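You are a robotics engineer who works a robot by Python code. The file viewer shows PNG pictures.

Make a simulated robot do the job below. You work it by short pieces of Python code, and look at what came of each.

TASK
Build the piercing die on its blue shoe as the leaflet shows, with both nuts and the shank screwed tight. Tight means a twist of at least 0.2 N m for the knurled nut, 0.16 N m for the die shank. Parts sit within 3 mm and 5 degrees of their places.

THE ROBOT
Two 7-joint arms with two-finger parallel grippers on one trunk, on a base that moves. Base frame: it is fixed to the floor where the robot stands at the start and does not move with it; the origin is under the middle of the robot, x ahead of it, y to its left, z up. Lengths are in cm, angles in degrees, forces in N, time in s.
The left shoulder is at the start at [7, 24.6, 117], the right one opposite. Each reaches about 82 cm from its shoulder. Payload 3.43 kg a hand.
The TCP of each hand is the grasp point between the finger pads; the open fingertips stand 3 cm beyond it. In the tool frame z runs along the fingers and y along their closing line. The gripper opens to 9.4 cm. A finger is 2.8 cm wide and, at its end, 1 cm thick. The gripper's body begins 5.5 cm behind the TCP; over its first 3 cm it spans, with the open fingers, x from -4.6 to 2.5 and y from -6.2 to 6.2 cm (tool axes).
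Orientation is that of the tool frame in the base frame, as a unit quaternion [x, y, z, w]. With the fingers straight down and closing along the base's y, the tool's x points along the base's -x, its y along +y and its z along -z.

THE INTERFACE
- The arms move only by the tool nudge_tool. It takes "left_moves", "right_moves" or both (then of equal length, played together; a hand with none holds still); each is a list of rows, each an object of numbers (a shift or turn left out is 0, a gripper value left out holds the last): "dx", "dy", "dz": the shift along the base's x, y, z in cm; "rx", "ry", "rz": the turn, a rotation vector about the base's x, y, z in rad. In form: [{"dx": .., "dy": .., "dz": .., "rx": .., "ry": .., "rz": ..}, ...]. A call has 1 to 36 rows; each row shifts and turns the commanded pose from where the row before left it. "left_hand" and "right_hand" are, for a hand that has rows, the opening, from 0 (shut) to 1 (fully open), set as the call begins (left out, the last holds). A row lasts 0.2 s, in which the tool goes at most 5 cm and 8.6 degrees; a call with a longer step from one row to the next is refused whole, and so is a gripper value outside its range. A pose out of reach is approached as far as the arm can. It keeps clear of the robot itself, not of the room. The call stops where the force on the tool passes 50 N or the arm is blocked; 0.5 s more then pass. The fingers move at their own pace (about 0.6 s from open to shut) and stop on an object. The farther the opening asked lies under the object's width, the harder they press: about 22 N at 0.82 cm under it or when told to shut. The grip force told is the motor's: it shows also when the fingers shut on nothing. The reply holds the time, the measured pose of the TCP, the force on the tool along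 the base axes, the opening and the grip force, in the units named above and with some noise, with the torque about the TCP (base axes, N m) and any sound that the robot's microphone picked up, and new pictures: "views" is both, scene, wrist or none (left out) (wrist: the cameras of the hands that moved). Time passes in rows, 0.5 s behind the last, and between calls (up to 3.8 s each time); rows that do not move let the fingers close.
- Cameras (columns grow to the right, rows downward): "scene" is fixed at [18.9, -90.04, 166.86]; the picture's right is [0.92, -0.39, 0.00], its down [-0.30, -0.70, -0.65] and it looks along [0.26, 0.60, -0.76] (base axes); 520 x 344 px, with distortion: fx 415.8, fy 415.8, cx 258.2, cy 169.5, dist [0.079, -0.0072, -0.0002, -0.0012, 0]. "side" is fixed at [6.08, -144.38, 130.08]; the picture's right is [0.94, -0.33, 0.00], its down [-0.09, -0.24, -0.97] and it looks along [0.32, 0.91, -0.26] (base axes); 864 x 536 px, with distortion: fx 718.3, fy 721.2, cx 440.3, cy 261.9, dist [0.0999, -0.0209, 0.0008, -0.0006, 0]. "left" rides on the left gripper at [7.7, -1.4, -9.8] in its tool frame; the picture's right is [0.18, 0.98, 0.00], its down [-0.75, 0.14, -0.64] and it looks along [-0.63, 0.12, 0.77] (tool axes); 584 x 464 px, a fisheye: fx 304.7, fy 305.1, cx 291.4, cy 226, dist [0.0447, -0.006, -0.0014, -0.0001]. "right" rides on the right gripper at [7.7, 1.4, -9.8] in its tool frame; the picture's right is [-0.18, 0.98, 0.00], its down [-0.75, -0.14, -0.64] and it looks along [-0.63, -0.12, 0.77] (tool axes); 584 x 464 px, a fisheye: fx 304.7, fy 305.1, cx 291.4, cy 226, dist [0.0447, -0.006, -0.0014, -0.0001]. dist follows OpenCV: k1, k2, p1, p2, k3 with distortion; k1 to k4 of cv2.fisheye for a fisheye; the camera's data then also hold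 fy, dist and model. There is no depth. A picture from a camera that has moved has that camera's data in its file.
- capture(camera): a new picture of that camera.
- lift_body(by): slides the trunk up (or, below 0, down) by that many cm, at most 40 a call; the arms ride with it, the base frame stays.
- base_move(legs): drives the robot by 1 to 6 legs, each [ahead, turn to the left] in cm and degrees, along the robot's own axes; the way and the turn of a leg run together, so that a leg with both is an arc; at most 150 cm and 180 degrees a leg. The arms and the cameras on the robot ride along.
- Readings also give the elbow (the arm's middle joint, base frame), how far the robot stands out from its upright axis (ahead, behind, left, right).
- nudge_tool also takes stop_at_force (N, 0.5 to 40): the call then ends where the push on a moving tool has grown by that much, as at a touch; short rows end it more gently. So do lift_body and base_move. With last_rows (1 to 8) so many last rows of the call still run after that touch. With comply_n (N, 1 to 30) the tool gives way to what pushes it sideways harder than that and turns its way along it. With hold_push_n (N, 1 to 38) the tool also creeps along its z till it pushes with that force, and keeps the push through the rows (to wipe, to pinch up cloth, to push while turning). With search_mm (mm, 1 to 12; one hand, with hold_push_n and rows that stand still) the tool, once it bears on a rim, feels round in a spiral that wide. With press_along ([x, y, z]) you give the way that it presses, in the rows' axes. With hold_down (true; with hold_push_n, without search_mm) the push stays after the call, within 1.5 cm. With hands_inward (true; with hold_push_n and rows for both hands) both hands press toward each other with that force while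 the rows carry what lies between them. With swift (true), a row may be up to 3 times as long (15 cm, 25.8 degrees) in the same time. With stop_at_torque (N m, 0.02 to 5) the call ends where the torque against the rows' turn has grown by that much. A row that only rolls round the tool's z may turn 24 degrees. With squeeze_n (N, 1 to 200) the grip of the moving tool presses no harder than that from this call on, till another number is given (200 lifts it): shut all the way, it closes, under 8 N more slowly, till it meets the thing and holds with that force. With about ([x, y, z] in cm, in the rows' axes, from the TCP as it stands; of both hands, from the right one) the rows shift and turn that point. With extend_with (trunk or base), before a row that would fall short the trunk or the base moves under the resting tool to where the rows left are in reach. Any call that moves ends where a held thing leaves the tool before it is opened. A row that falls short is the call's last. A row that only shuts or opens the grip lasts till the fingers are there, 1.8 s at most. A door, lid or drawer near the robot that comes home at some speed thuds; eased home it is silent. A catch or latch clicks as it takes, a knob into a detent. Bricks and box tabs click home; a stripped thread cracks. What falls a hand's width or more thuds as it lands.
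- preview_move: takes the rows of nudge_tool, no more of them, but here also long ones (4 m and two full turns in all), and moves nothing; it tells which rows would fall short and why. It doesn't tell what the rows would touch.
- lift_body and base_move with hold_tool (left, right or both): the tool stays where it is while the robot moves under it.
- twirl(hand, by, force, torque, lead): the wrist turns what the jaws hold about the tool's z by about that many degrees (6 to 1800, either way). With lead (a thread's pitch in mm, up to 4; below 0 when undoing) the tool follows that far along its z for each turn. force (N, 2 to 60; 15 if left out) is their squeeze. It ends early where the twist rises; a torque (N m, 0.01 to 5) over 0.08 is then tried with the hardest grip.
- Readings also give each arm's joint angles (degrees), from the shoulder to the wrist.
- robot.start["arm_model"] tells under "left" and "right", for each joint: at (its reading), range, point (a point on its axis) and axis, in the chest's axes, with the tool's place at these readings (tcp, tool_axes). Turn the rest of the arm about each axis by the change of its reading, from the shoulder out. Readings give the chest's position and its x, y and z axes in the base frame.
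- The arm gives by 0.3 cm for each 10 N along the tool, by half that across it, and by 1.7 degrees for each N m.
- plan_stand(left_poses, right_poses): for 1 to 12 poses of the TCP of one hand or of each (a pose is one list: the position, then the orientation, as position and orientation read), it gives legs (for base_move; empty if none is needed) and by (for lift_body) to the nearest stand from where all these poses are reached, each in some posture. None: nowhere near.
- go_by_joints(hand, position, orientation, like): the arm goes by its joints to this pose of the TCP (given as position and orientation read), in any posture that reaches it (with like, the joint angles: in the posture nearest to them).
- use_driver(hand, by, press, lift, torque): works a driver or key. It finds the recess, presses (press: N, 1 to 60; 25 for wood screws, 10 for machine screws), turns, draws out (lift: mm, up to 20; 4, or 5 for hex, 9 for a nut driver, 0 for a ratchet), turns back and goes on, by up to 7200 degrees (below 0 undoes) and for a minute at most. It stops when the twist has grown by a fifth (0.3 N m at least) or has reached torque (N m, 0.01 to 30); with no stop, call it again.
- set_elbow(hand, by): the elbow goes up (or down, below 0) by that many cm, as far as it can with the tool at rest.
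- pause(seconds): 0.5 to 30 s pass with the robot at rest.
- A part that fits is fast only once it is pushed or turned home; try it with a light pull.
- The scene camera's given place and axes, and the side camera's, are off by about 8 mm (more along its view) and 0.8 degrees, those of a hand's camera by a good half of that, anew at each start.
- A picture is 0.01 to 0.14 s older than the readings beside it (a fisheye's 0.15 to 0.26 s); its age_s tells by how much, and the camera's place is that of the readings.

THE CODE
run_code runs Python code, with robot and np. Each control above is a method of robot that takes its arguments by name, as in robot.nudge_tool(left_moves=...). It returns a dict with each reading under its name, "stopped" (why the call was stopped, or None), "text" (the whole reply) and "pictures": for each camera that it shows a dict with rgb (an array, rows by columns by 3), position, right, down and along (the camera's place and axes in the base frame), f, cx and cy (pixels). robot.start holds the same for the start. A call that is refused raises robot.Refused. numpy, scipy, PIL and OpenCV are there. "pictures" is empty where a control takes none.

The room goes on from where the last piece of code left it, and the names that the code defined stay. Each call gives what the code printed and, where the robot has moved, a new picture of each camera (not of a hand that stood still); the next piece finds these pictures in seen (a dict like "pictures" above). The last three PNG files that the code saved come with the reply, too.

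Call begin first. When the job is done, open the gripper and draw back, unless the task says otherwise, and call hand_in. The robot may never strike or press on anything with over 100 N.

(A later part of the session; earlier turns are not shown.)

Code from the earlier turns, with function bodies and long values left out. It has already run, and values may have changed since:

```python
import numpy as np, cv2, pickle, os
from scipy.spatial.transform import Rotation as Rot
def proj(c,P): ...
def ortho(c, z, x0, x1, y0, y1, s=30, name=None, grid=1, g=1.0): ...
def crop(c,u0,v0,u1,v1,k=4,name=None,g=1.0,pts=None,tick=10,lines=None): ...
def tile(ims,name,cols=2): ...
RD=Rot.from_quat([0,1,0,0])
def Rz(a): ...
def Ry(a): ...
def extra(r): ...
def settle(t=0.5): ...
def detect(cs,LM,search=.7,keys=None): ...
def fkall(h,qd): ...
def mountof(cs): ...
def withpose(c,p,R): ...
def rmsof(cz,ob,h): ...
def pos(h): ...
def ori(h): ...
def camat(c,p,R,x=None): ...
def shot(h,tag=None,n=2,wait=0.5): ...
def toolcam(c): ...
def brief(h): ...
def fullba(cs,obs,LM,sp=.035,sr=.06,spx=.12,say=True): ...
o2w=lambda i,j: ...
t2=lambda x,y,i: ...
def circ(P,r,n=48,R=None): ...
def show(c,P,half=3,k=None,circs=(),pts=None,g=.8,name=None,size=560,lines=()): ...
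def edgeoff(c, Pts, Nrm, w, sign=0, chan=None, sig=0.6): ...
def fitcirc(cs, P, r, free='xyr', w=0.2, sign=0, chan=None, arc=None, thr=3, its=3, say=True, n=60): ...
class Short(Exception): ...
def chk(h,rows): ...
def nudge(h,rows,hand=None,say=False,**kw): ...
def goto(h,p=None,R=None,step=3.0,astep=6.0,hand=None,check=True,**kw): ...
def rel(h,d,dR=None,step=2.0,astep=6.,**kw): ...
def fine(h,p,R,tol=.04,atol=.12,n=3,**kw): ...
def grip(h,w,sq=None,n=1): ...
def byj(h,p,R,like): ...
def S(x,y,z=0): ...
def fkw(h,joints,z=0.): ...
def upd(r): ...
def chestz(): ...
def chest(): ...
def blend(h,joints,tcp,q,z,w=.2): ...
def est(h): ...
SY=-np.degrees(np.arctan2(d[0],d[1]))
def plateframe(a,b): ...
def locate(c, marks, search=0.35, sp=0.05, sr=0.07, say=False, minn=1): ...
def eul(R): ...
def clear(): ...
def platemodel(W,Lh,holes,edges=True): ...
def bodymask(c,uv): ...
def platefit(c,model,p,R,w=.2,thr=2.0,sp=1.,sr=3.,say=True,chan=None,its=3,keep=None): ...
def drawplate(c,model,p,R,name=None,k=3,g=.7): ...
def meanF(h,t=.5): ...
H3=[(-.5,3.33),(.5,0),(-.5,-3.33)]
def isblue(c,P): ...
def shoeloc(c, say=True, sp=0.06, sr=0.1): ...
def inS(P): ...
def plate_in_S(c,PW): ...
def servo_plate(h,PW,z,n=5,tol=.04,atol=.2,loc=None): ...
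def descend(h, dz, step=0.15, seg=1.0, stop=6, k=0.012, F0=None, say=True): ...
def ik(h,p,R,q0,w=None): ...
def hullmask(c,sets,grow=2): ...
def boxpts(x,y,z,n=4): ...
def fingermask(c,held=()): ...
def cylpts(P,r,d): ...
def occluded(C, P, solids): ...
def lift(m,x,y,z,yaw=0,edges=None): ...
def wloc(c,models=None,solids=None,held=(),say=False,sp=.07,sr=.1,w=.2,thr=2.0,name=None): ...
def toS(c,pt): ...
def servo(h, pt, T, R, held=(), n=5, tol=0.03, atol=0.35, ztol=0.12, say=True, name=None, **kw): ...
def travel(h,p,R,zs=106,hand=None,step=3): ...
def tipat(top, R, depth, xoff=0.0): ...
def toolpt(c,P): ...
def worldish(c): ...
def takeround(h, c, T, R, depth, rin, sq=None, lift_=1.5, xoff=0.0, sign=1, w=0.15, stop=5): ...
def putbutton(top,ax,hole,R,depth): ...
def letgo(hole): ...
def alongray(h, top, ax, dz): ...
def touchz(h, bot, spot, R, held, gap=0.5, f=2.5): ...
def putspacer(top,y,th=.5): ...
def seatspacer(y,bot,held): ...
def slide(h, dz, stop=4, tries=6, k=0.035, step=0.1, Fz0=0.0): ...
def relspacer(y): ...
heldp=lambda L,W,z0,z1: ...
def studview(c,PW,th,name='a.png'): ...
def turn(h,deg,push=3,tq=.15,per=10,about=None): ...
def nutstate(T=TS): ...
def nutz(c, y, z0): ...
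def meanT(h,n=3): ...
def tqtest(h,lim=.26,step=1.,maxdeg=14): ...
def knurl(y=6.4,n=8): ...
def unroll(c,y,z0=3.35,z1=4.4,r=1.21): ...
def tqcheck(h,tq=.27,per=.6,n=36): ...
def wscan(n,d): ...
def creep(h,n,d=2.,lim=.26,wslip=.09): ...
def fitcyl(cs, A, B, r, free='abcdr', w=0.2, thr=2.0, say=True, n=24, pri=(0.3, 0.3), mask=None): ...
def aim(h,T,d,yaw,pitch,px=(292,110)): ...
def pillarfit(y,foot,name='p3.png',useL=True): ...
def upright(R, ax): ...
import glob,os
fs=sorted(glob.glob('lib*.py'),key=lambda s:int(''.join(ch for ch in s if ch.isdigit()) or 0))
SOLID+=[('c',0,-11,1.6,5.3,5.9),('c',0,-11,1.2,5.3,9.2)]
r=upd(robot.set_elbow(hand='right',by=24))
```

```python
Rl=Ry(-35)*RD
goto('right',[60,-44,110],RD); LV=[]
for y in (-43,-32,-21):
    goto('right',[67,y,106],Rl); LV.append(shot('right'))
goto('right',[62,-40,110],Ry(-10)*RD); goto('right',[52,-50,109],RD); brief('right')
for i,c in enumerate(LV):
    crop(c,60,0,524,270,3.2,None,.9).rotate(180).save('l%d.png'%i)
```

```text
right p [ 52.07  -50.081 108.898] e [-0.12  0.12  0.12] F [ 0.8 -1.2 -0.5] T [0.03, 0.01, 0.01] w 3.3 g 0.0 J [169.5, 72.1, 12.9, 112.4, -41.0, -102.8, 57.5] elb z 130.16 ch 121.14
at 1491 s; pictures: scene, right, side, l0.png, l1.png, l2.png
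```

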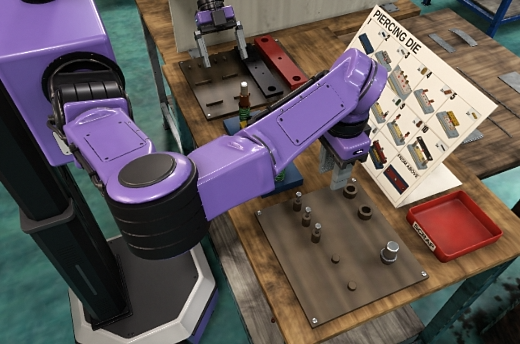

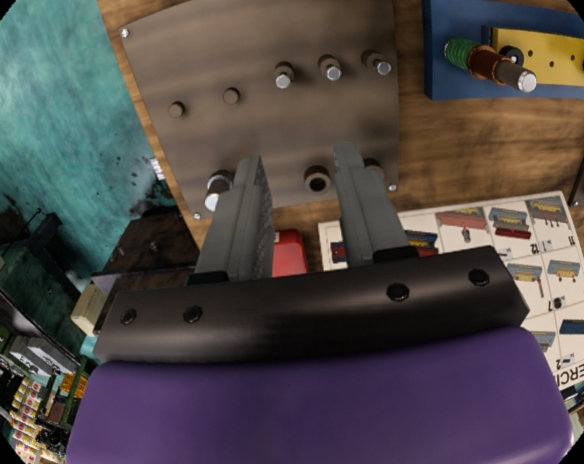

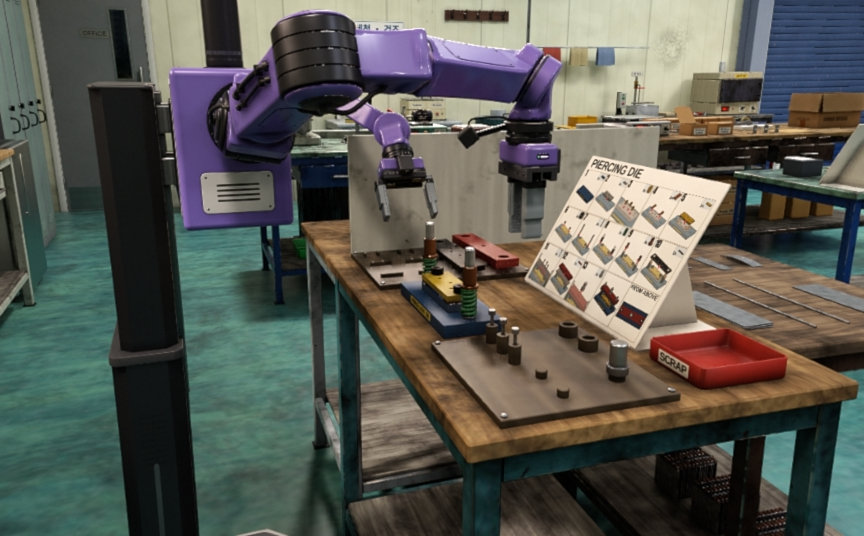

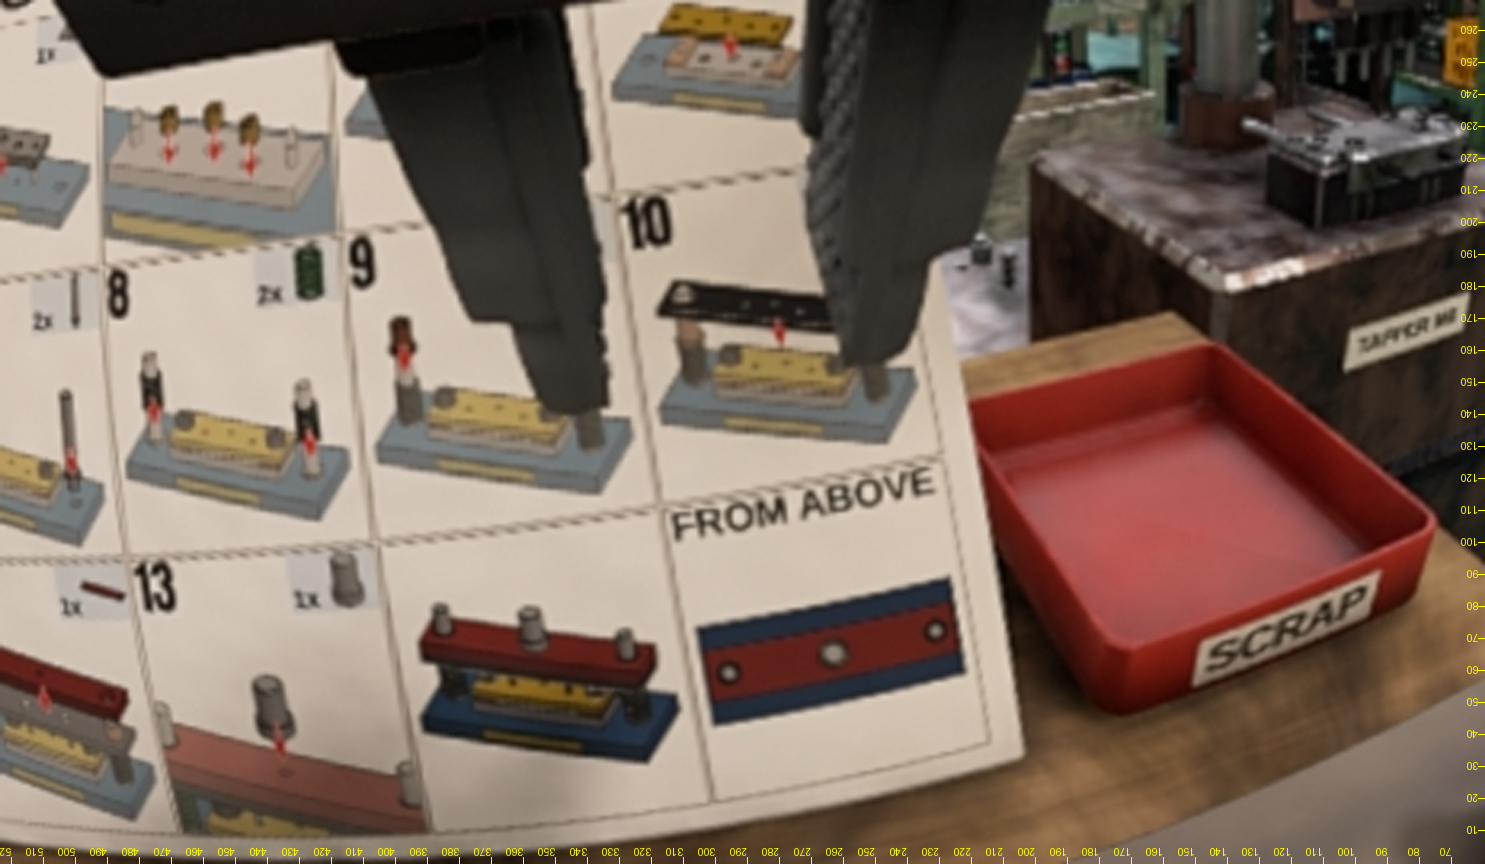

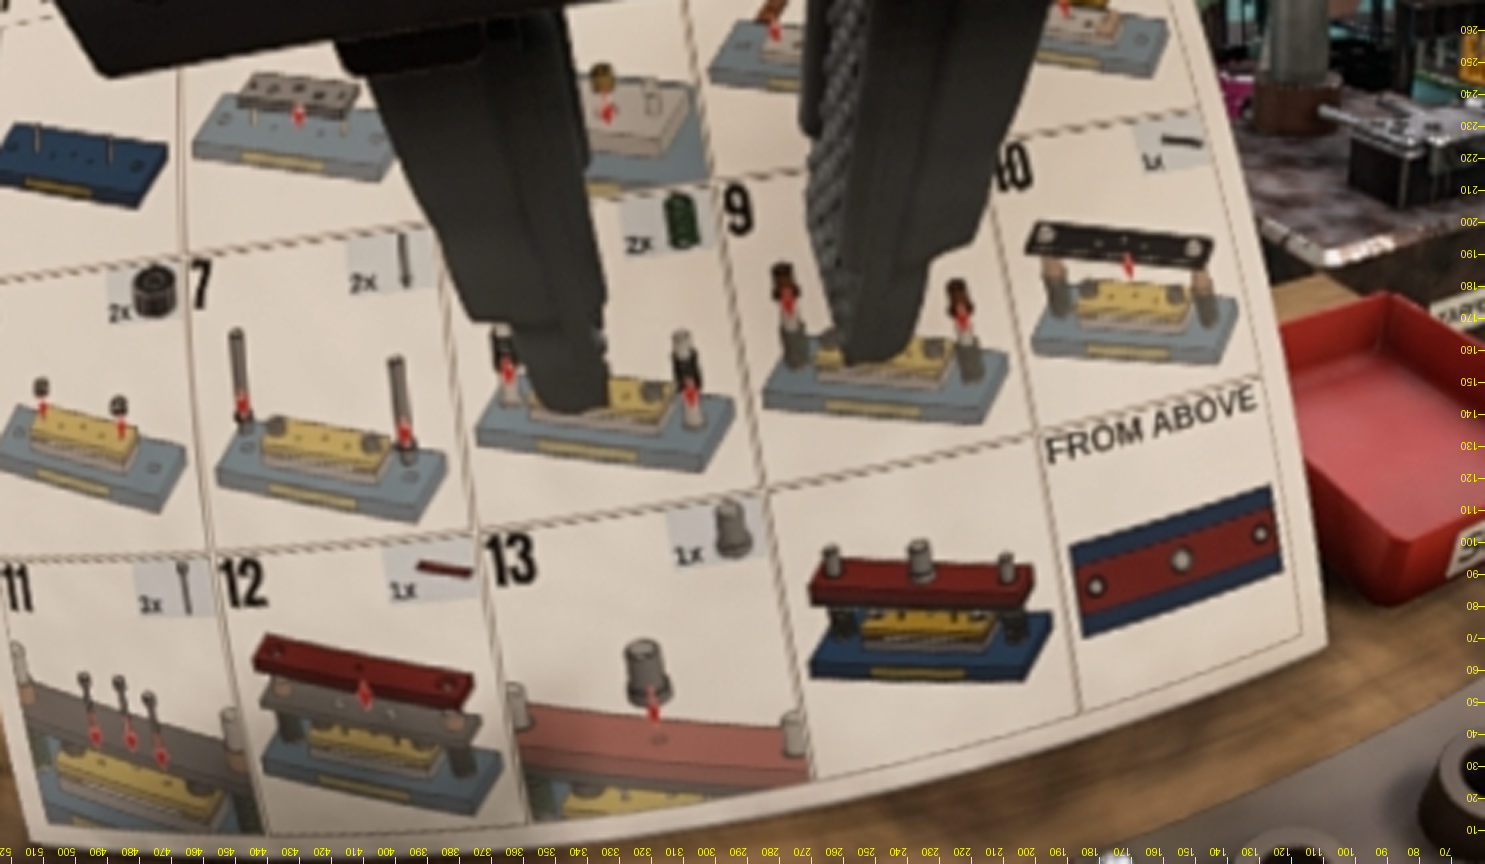

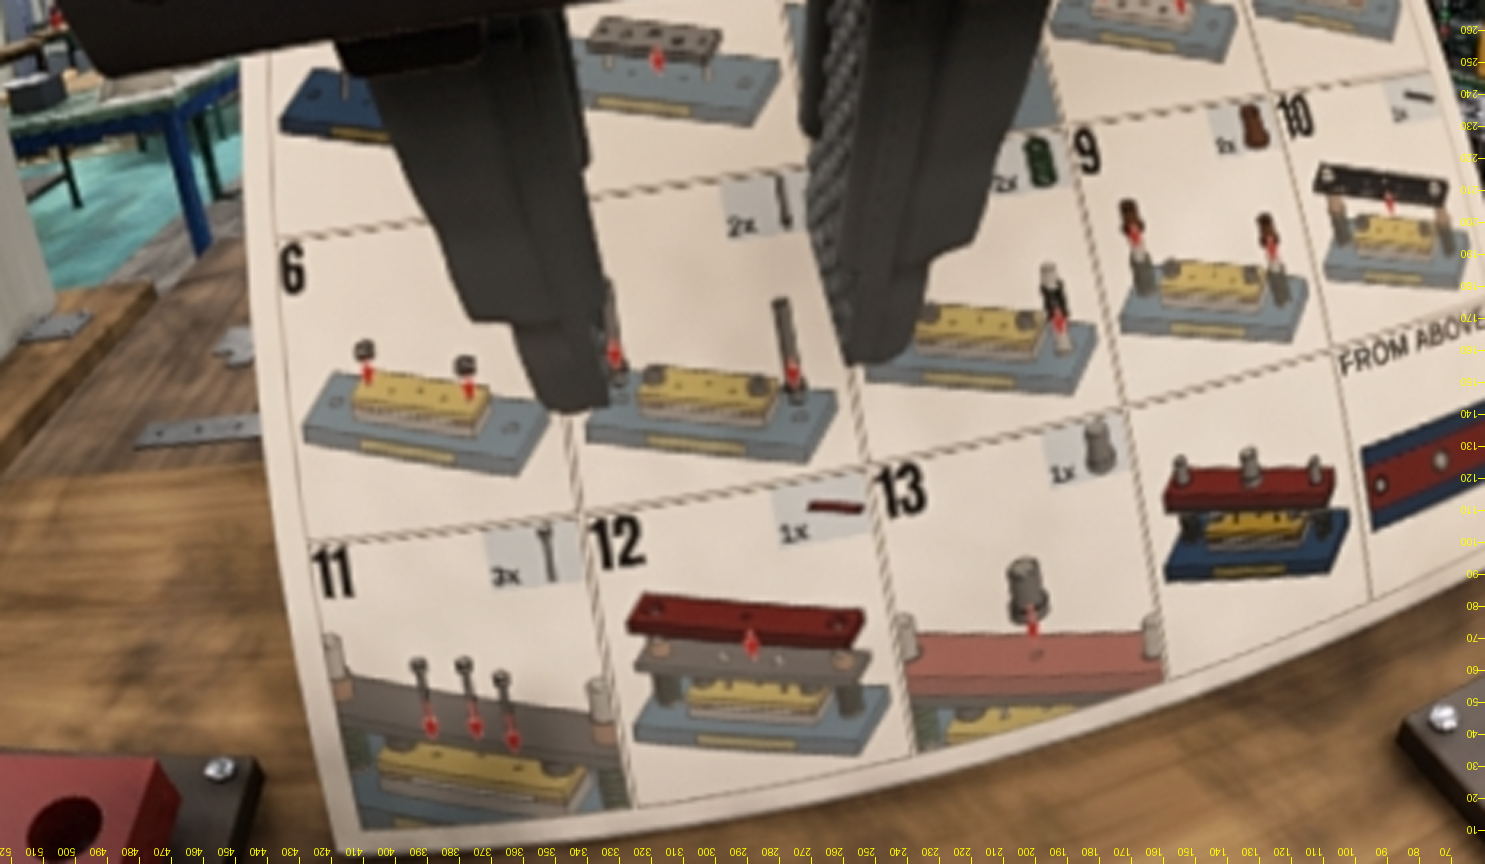

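```python
brief('left'); print(clear())
R270=Rz(270)*RD
goto('left',[52,5,106],None); print(clear())
goto('left',[60,8,102],R270,hand=6.8/9.4); brief('left'); print(clear())
KV=[shot('left')]
goto('left',[62.6,2,98],R270); KV.append(shot('left')); print(clear())
goto('left',[62.6,8.7,98],R270); KV.append(shot('left')); brief('left'); print(clear())
tile([ortho(c,88.52,57,75,-7,25,s=26,g=.55) for c in KV],'k1.png',3)
```

```text
left p [ 49.871   1.968 101.297] e [ -0.06 -39.97 -90.28] F [0.3 0.4 0.1] T [0.0, -0.02, -0.01] w 9.41 g 0.0 J [120.7, 60.9, 47.1, 124.7, 115.2, 45.5, 114.6] elb z 127.69 ch 121.14
10.9
11.7
left p [ 60.035   7.924 102.065] e [  0.08   0.08 -89.93] F [-1.3  0.4 -0.5] T [-0.03, 0.01, 0.0] w 6.8 g 0.0 J [128.5, 31.3, 41.0, 100.4, 100.5, 73.1, 116.5] elb z 135.39 ch 121.14
20.2
20.8
left p [62.643  8.605 98.117] e [  0.07  -0.04 -89.99] F [-0.6 -0.1  0.1] T [-0.02, 0.0, 0.0] w 6.8 g 0.0 J [121.0, 29.3, 41.2, 93.2, 99.8, 70.2, 114.5] elb z 132.71 ch 121.14
18.0
at 1498 s; pictures: scene, left, side
```

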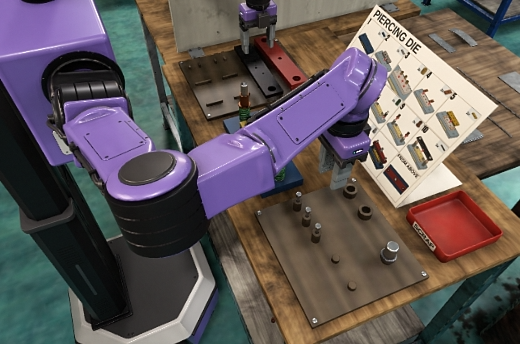

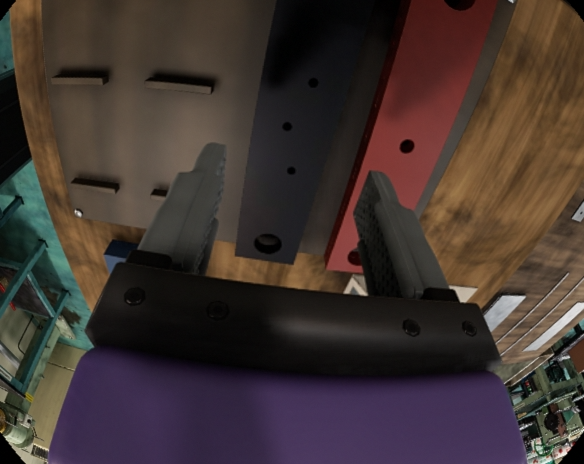

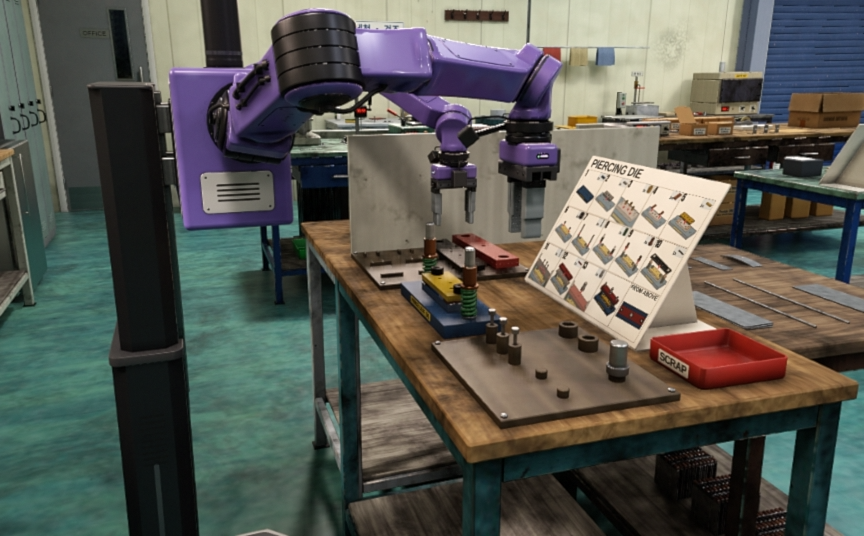

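View /workdir/runs/start0/k1.png

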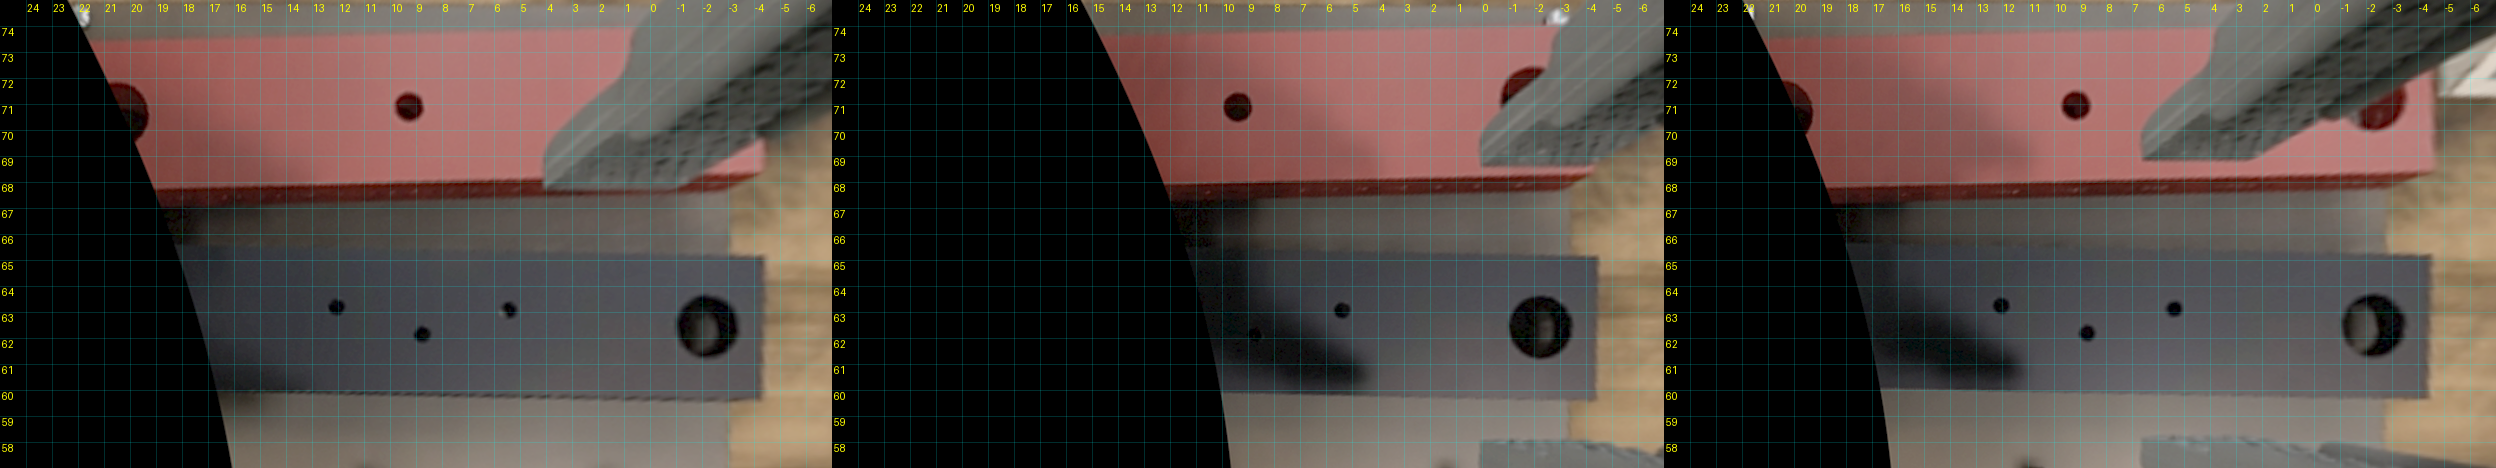

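```python
def gam(c,g=.55):
    d=dict(c); d['rgb']=(255*(c['rgb']/255.)**g).astype(np.uint8); return d
for c in KV:
    g_=gam(c)
    for P,r_ in [((62.5,-2.15),1.2),((63.1,5.45),.33),((62.2,8.8),.33),((63.25,12.1),.33)]:
        try: fitcirc([g_],[P[0],P[1],88.5],r_,'xyr',.2,sign=1,thr=1.5)
        except Exception as e: print('x')
    print()
x=fitcirc([gam(c) for c in KV],[62.5,-2.15,88.5],1.2,'xyzr',.2,sign=1,thr=1.5)
x=fitcirc([gam(c) for c in KV],[63.1,5.45,88.5],.33,'xyzr',.2,sign=1,thr=1.5)
MK=platemodel(2.8,13.1,[(0,11,1.2),(0,-11,1.2)]+[(a,b,.32) for a,b in H3])
for c in KV:
    pk,Rk=platefit(gam(c),MK,[62.7,8.8,88.5],Rz(179),thr=1.5,sp=.3,sr=1.)
drawplate(gam(KV[2]),MK,pk,Rk,'k2.png',4,1.);
```

```text
circle [62.452 -2.207 88.5    1.172] n 60 mad 0.015
   circle [63.139  5.395 88.5    0.25 ] n 60 mad 0.016
   circle [62.158  8.764 88.5    0.285] n 60 mad 0.013
   circle [63.2   12.068 88.5    0.291] n 60 mad 0.011

   circle [62.433 -2.244 88.5    1.195] n 60 mad 0.006
   circle [63.079  5.39  88.5    0.298] n 60 mad 0.005
   circle [62.134  8.763 88.5    0.262] n 60 mad 0.016
numpy/_core/fromnumeric.py:3860: RuntimeWarning: Mean of empty slice.
  return _methods._mean(a, axis=axis, dtype=dtype,
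numpy/_core/_methods.py:144: RuntimeWarning: invalid value encountered in scalar divide
  ret = ret.dtype.type(ret / rcount)
   circle [63.25 12.1  88.5   0.33] n 0 mad nan

   circle [62.489 -2.273 88.5    1.185] n 60 mad 0.014
   circle [63.135  5.371 88.5    0.272] n 60 mad 0.005
   circle [62.202  8.74  88.5    0.278] n 60 mad 0.008
   circle [63.264 12.038 88.5    0.297] n 60 mad 0.007

   circle [62.446 -2.171 88.591  1.18 ] n 180 mad 0.025
   circle [63.117  5.409 88.564  0.27 ] n 180 mad 0.017
   plate [62.64   8.739 88.441] [ -0.09  -2.43 178.93] n 235 mad px 0.20 bias [-0.026  0.058]
   plate [62.701  8.656 88.074] [  1.51  -0.75 178.62] n 195 mad px 0.17 bias [-0.012  0.031]
   plate [62.715  8.672 88.348] [  0.64   0.19 178.78] n 268 mad px 0.19 bias [-0.029  0.015]
Traceback (most recent call last):
  File "code119", line 14, in <module>
    drawplate(gam(KV[2]),MK,pk,Rk,'k2.png',4,1.);
    ~~~~~~~~~^^^^^^^^^^^^^^^^^^^^^^^^^^^^^^^^^^^
  File "code119", line 2, in gam
    d=dict(c); d['rgb']=(255*(c['rgb']/255.)**g).astype(np.uint8); return d
ValueError: dictionary update sequence element #0 has length 189; 2 is required
at 1498 s; pictures: none, as the robot has not moved
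```

```python
bright=gam
import re
for f in fs:
    t=open(f).read(); m=re.search(r'^def gam\(.*?(?=^\S)',t,re.S|re.M)
    if m: print(f,m.group(0)); src=m.group(0)
exec(src)
pk=np.array([62.68,8.72,88.52]); Rk=Rz(178.85)
drawplate(bright(KV[2]),MK,pk,Rk,'k2.png',4,1.);
```

```text
lib.py def gam(im,g): return (255*(im/255.)**g).astype(np.uint8)
at 1498 s; pictures: k2.png
```

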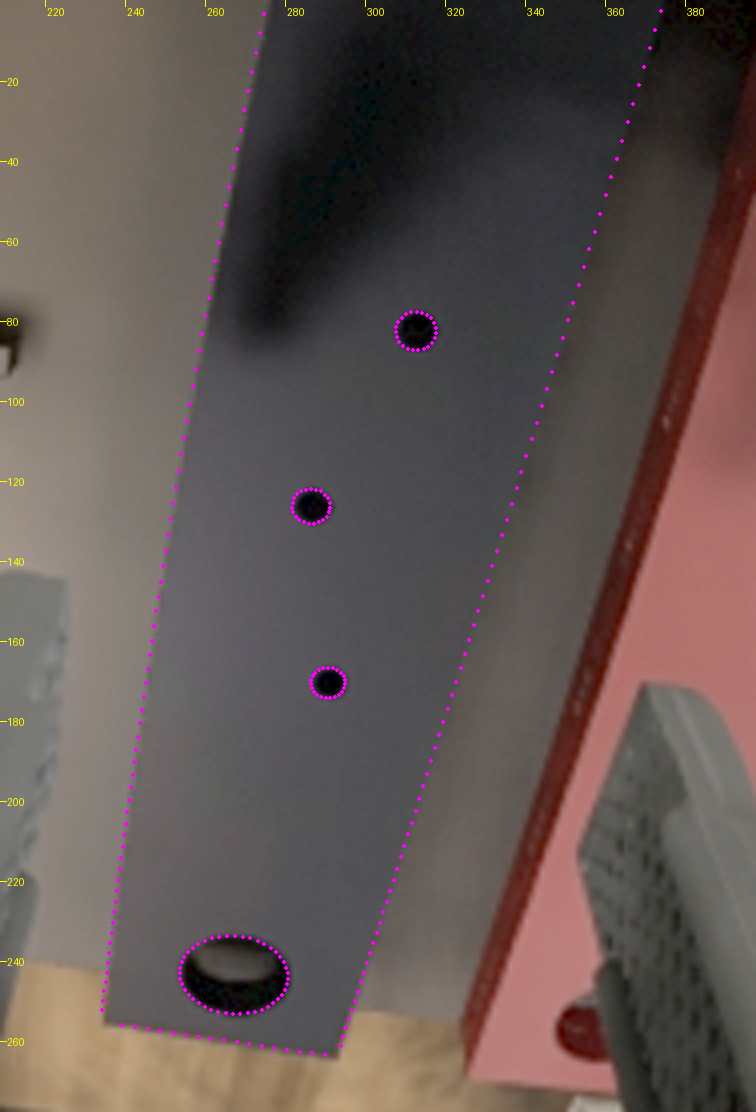

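```python
Rg0=Rz(178.85+90)*RD
fine('left',[pk[0],pk[1],93],Rg0); c=shot('left'); 
p_,R_=platefit(bright(c),MK,pk,Rk,thr=1.5,sp=.1,sr=.2); print(c['p'],eul(c['R']))
tgt=np.array([p_[0],p_[1],90.0])
r=rel('left',tgt-c['p'],Rg0*c['R'].inv(),step=.4,stop_at_force=5); assert not r['stopped']
settle(); pg,Rg=est('left'); print(pg,eul(Rg)); F0=meanF('left')
c=shot('left'); p_,R_=platefit(bright(c),MK,pk,Rk,thr=1.5,sp=.1,sr=.2)
grip('left',0,200); brief('left'); settle(); pg,Rg=est('left'); print(pg,eul(Rg))
rel('left',[0,0,.8],step=.1); brief('left')
rel('left',[0,0,1.5],step=.25); settle(); brief('left')
c=shot('left'); pT,RT=platefit(toolcam(bright(c)),MK,[0,0,pg[2]-88.52],(Rz(-90)*RD).inv(),thr=1.5,sp=.1,sr=.3)
print('expected',Rg.inv().apply(p_-pg),(Rg.inv()*Rk).as_euler('xyz',degrees=True))
drawplate(toolcam(bright(c)),MK,pT,RT,'k3.png',3,1.);
```

```text
plate [62.693  8.708 88.504] [  0.18  -0.14 178.75] n 189 mad px 0.22 bias [-0.028 -0.008]
[62.629  8.709 93.074] [  0.06  -0.09 -91.09]
[62.78   8.739 90.004] [  0.07  -0.02 -91.07]
   plate [62.727  8.741 88.407] [  0.33   0.05 178.77] n 163 mad px 0.21 bias [-0.022  0.004]
left p [62.739  8.733 90.004] e [ -0.07  -0.04 -91.06] F [-2.3  1.2  0.5] T [-0.02, -0.22, -0.07] w 5.6 g 22.3 J [111.0, 26.5, 39.4, 89.0, 98.5, 61.0, 117.5] elb z 128.79 ch 121.19
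[62.703  8.696 89.986] [ -0.03  -0.08 -91.07]
left p [62.752  8.737 90.376] e [ -0.06  -0.03 -90.99] F [ -0.3  -0.1 -13.6] T [0.01, -0.02, 0.02] w 5.6 g 22.1 J [111.5, 26.7, 39.5, 89.3, 98.5, 61.4, 117.4] elb z 128.76 ch 121.12
left p [62.682  8.652 92.38 ] e [ -0.03   0.02 -91.01] F [  0.2   0.2 -13.3] T [-0.01, 0.03, 0.02] w 5.6 g 22.7 J [114.2, 27.4, 39.8, 90.8, 98.8, 63.5, 116.7] elb z 129.73 ch 121.12
   plate [ 0.043 -0.023  1.433] [179.94  -0.01  90.23] n 122 mad px 0.25 bias [-0.    -0.044]
expected [0.048 0.024 1.579] [179.921  -0.033 -89.923]
at 1512 s; pictures: scene, left, side, k3.png
```

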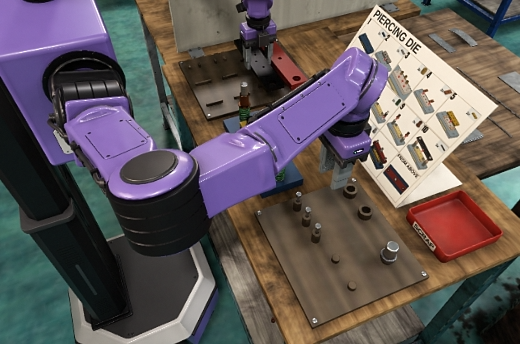

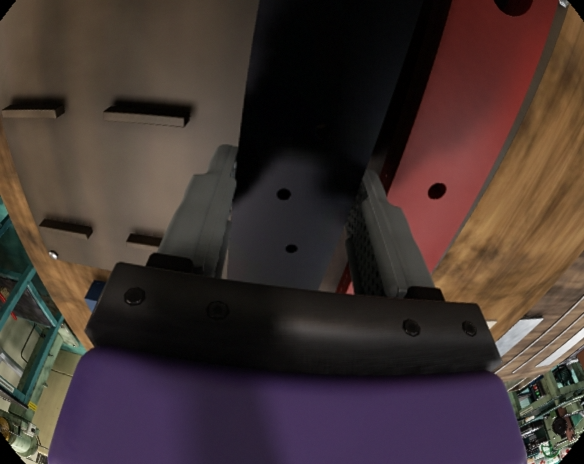

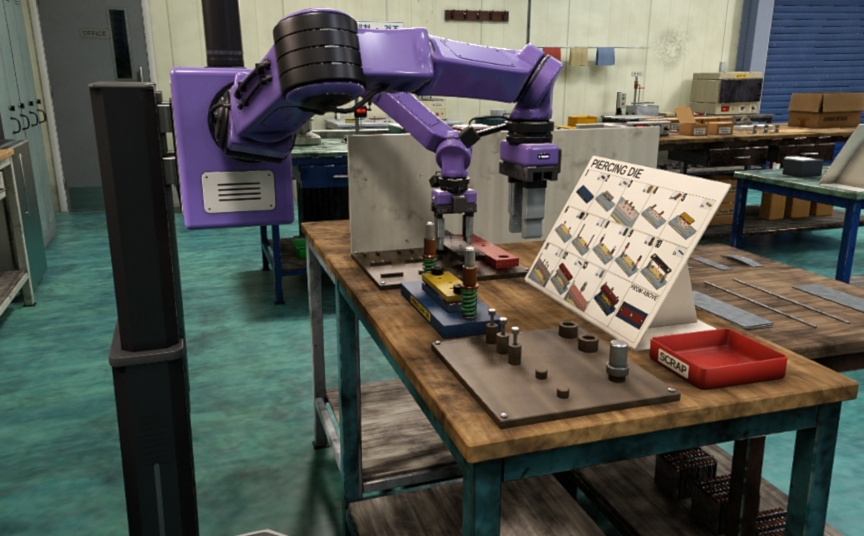

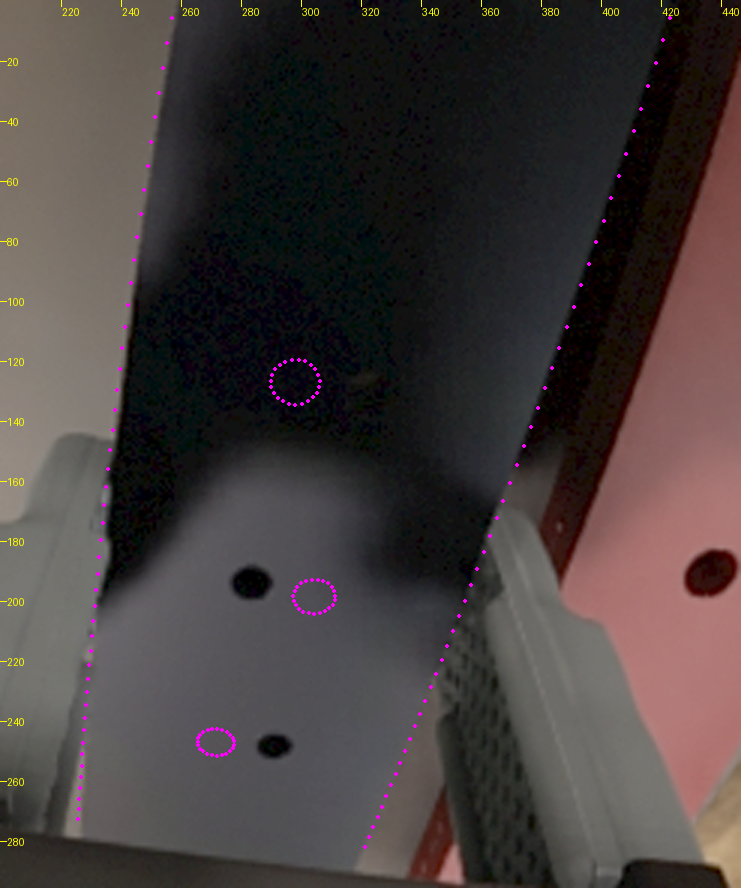

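```python
RT0=(Rz(90)*RD).inv()
def inhand(M,p0,R0=RT0,sp=.05,sr=.2):
    c=shot('left'); p,R=platefit(toolcam(bright(c)),M,p0,R0,thr=1.5,sp=sp,sr=sr); return p,R,c
pT,RT,c=inhand(MK,[0.03,0,1.47])
goto('left',[60,6,106],None,step=1.2); print(clear())
goto('left',[56,0,106],Rz(180)*RD,step=1.2,astep=4); brief('left'); print(clear())
goto('left',[53,-8,106],Rz(90)*RD,step=1.2,astep=4); brief('left'); print(clear())
pT,RT,c=inhand(MK,pT,RT)
drawplate(toolcam(bright(c)),MK,pT,RT,'k4.png',3,1.);
for pitch in (25,35,45):
    o=aim('right',S(0,-11,10),19,90,pitch,(292,130)); print(pitch,o[0],eul(o[1]),'tip',o[0]+o[1].apply([0,0,3]),'cam',o[0]+o[1].apply([7.7,1.4,-9.8]))
```

```text
plate [ 0.03  -0.     1.553] [179.98   0.1  -89.84] n 160 mad px 0.21 bias [-0.028 -0.013]
22.7
left p [ 56.104   0.052 106.017] e [  -0.1    -0.13 -179.79] F [  0.1  -0.1 -12.5] T [0.0, 0.01, -0.02] w 5.6 g 21.8 J [128.9, 26.9, 52.2, 104.6, 98.6, 79.8, 36.9] elb z 136.9 ch 121.06
23.8
left p [ 53.044  -8.07  106.081] e [ 0.27  0.11 90.  ] F [  1.4  -0.6 -14. ] T [-0.02, -0.04, -0.01] w 5.6 g 21.9 J [123.7, 17.7, 61.4, 102.6, 96.6, 81.6, -42.6] elb z 135.83 ch 121.24
24.7
   plate [-0.003 -0.001  1.596] [-179.8     0.17  -89.87] n 161 mad px 0.17 bias [-0.025 -0.014]
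25 [ 49.996 -35.693 104.618] [  0. -25.  90.] tip [ 49.996 -34.425 101.899] cam [ 48.596 -46.813 110.246]
35 [ 49.996 -36.874 104.03 ] [ -0. -35.  90.] tip [ 49.996 -35.153 101.573] cam [ 48.596 -48.802 107.641]
45 [ 49.996 -37.935 103.246] [  0. -45.  90.] tip [ 49.996 -35.813 101.125] cam [ 48.596 -50.309 104.731]
at 1526 s; pictures: scene, left, side, k4.png
```

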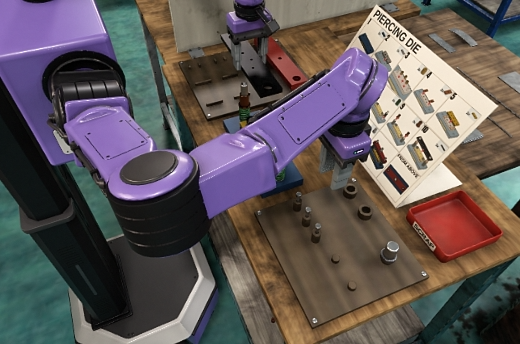

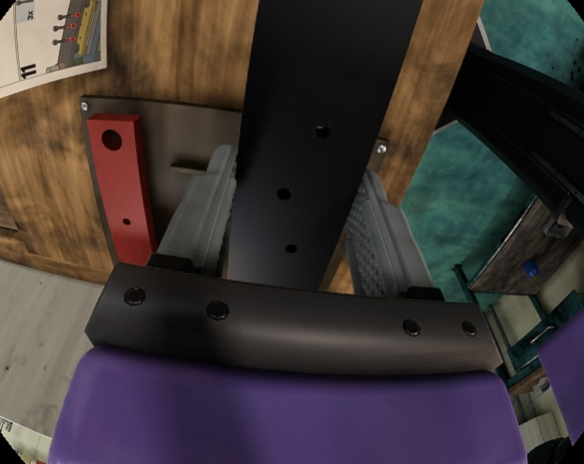

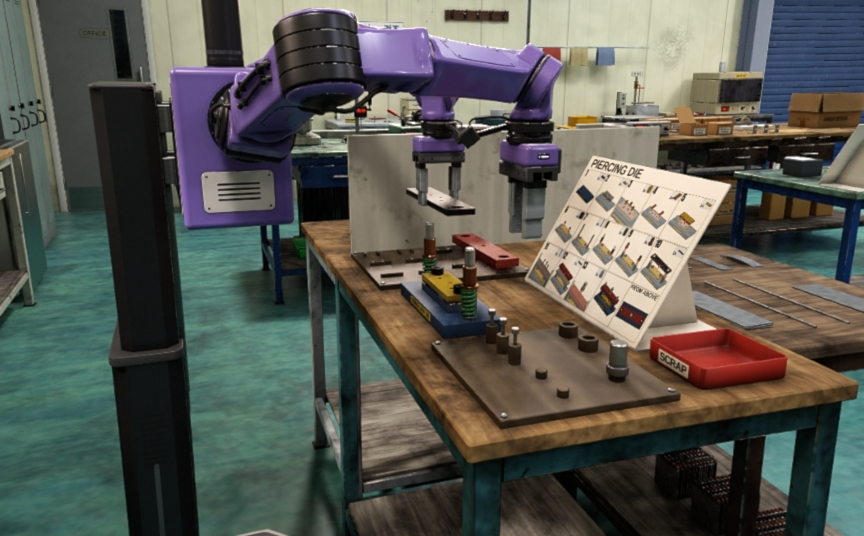

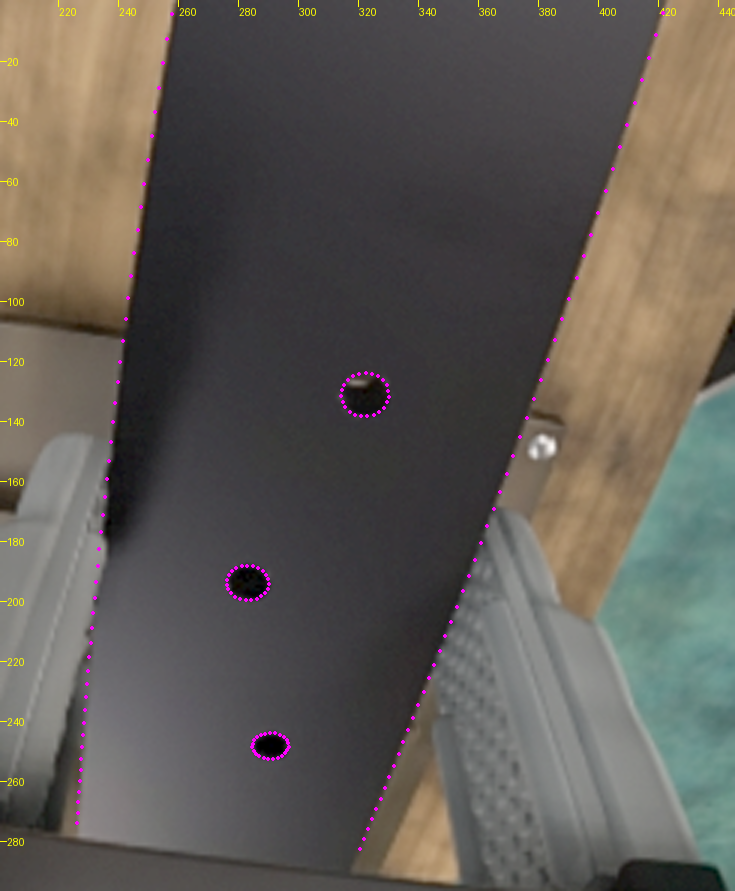

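```python
Rv=Rz(90)*Ry(-20)*RD
goto('right',[50.8,-50,109],Rz(45)*RD,hand=1.0); goto('right',[50.8,-43,107],Rv); brief('right')
pT=np.array([.015,0,1.56]); RT=Rot.from_euler('xyz',[180,.05,-89.87],degrees=True)
def platepose(z,dx=0,dy=0,dyaw=0):
    R=Rz(SY+dyaw)*RT.inv(); return S(dx,dy,z)-R.apply(pT),R
p,R=platepose(14.9); print(p,eul(R))
goto('left',[p[0],p[1],106],R,step=1.2); brief('left')
fine('left',p,R,step=.5,stop_at_force=5); brief('left')
cR=shot('right'); pl,Rl_=est('left')
pw=pl+Rl_.apply(pT); Rw=Rl_*RT; print(inS(pw),Rw.as_euler('xyz',degrees=True))
def platesolid(z,t,W=2.8,Lh=13.1): return [('b',0,0,W,Lh,z-t,z),('b',0,0,4.2,1.6,z-2,z+8)]
cR=wloc(cR,solids=SOLID+platesolid(14.9,1.2),say=True)
drawplate(cR,MK,pw,Rw,'k5.png',6,.6);
```

```text
right p [ 50.757 -42.932 106.914] e [ -0.09 -19.69  90.02] F [-0.6  0.3  0. ] T [-0.01, 0.01, 0.01] w 9.39 g 0.1 J [149.4, 85.8, 35.6, 117.0, -36.7, -99.8, -30.3] elb z 122.99 ch 120.82
[ 50.41  -21.908 104.035] [ 0.05 -0.   89.74]
left p [ 50.414 -21.983 106.027] e [-0.13  0.36 89.53] F [  0.3  -0.4 -13. ] T [0.02, 0.0, -0.02] w 5.6 g 21.7 J [119.6, -5.8, 67.9, 84.1, 99.5, 84.1, -36.7] elb z 134.23 ch 121.11
left p [ 50.366 -21.96  104.011] e [ 0.06 -0.16 89.96] F [ -0.4   0.3 -12.3] T [-0.01, -0.02, -0.02] w 5.6 g 22.4 J [117.7, -6.6, 66.7, 84.1, 98.6, 82.6, -35.1] elb z 133.49 ch 121.11
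[-0.04  -0.092 14.871] [ 0.163 -0.022 -0.174]
   wloc n 232 mad px 0.12 corr [0.128 0.021 0.003 0.045 0.158 0.053] sd [0.045 0.029 0.035]
at 1539 s; pictures: scene, right, left, side, k5.png
```

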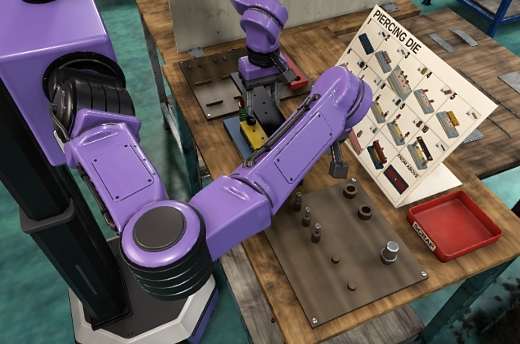

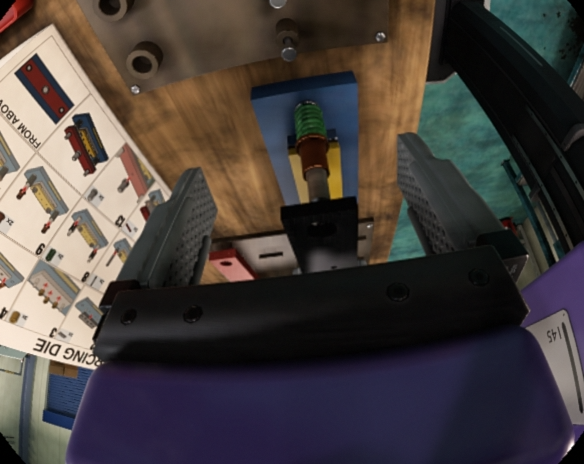

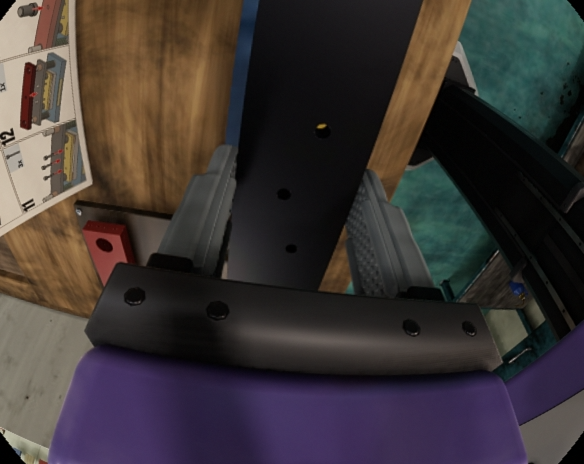

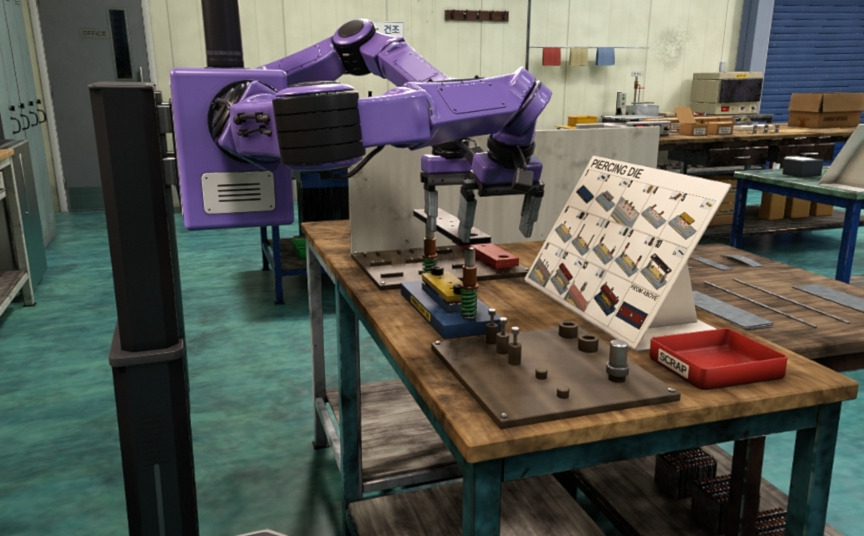

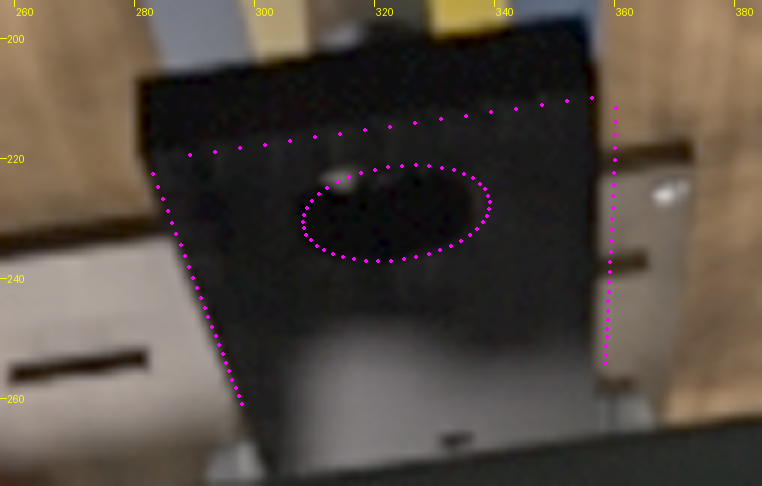

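```python
Rv=Rz(90)*Ry(-33)*RD
goto('right',[50.8,-43,107.5],Rv); brief('right')
def look(M,z,t,name,W=2.8,Lh=13.1,k=5,zc=(9.6,11.6)):
    cR=shot('right'); pl,Rl_=est('left'); pw=pl+Rl_.apply(pT); Rw=Rl_*RT
    z=inS(pw)[2]
    cR=wloc(cR,solids=SOLID+platesolid(z,t,W,Lh),say=True)
    print('   kin  ',inS(pw),Rw.as_euler('xyz',degrees=True)-[0,0,SY],'near hole',inS(pw+Rw.apply([0,-11,0])),'far',inS(pw+Rw.apply([0,11,0])))
    keep=lambda P,g:(P[:,1]<-2)&~((g==-2))
    p2,R2=platefit(bright(cR),M,pw,Rw,thr=1.2,sp=.12,sr=.2,keep=keep,w=.25)
    print('   seen ',inS(p2),R2.as_euler('xyz',degrees=True)-[0,0,SY],'near hole',inS(p2+R2.apply([0,-11,0])),'far',inS(p2+R2.apply([0,11,0])))
    if zc:
        a,b,r_=fitcyl([cR],S(0,-11,zc[0]),S(0,-11,zc[1]),.88 if zc[0]>9.2 else 1.18,'acr',n=14,pri=(.2,.2),say=False); print('   pillar',inS(a),inS(b),r_)
    P=np.r_[p2+R2.apply(M[0]),circ(S(0,-11,12.3),.88,24),circ(S(0,-11,9.2),1.18,24),circ(S(0,-11,5.85),1.58,24)]
    uv=proj(cR,P); m=bodymask(cR,uv); uv=uv[m]
    crop(cR,uv[:,0].min()-25,uv[:,1].min()-15,uv[:,0].max()+25,uv[:,1].max()+15,k,None,.55,uv,20).rotate(180).save(name)
    return cR,p2,R2
cR,p2,R2=look(MK,14.9,1.2,'k6.png')
```

```text
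right p [ 50.82  -42.994 107.407] e [ -0.06 -33.26  90.05] F [0.  0.2 0. ] T [-0.03, 0.0, -0.02] w 9.39 g 0.1 J [148.9, 91.1, 35.3, 113.0, -28.7, -97.7, -38.8] elb z 120.85 ch 121.11
   wloc n 297 mad px 0.10 corr [ 0.109  0.014  0.007 -0.027  0.016  0.066] sd [0.029 0.023 0.031]
   kin   [-0.04  -0.092 14.871] [ 0.163 -0.022  0.216] near hole [  0.002 -11.092  14.84 ] far [-0.081 10.907 14.902]
   plate [ 50.457 -21.781 102.332] [0.54 1.79 0.01] n 130 mad px 0.24 bias [-0.002 -0.001]
   seen  [ 0.047  0.143 14.757] [0.538 1.794 0.402] near hole [  0.121 -10.857  14.653] far [-0.027 11.142 14.86 ]
   pillar [ -0.011 -11.      9.6  ] [ -0.  -11.   11.6] 0.8776521669800992
at 1541 s; pictures: scene, right, side, k6.png
```

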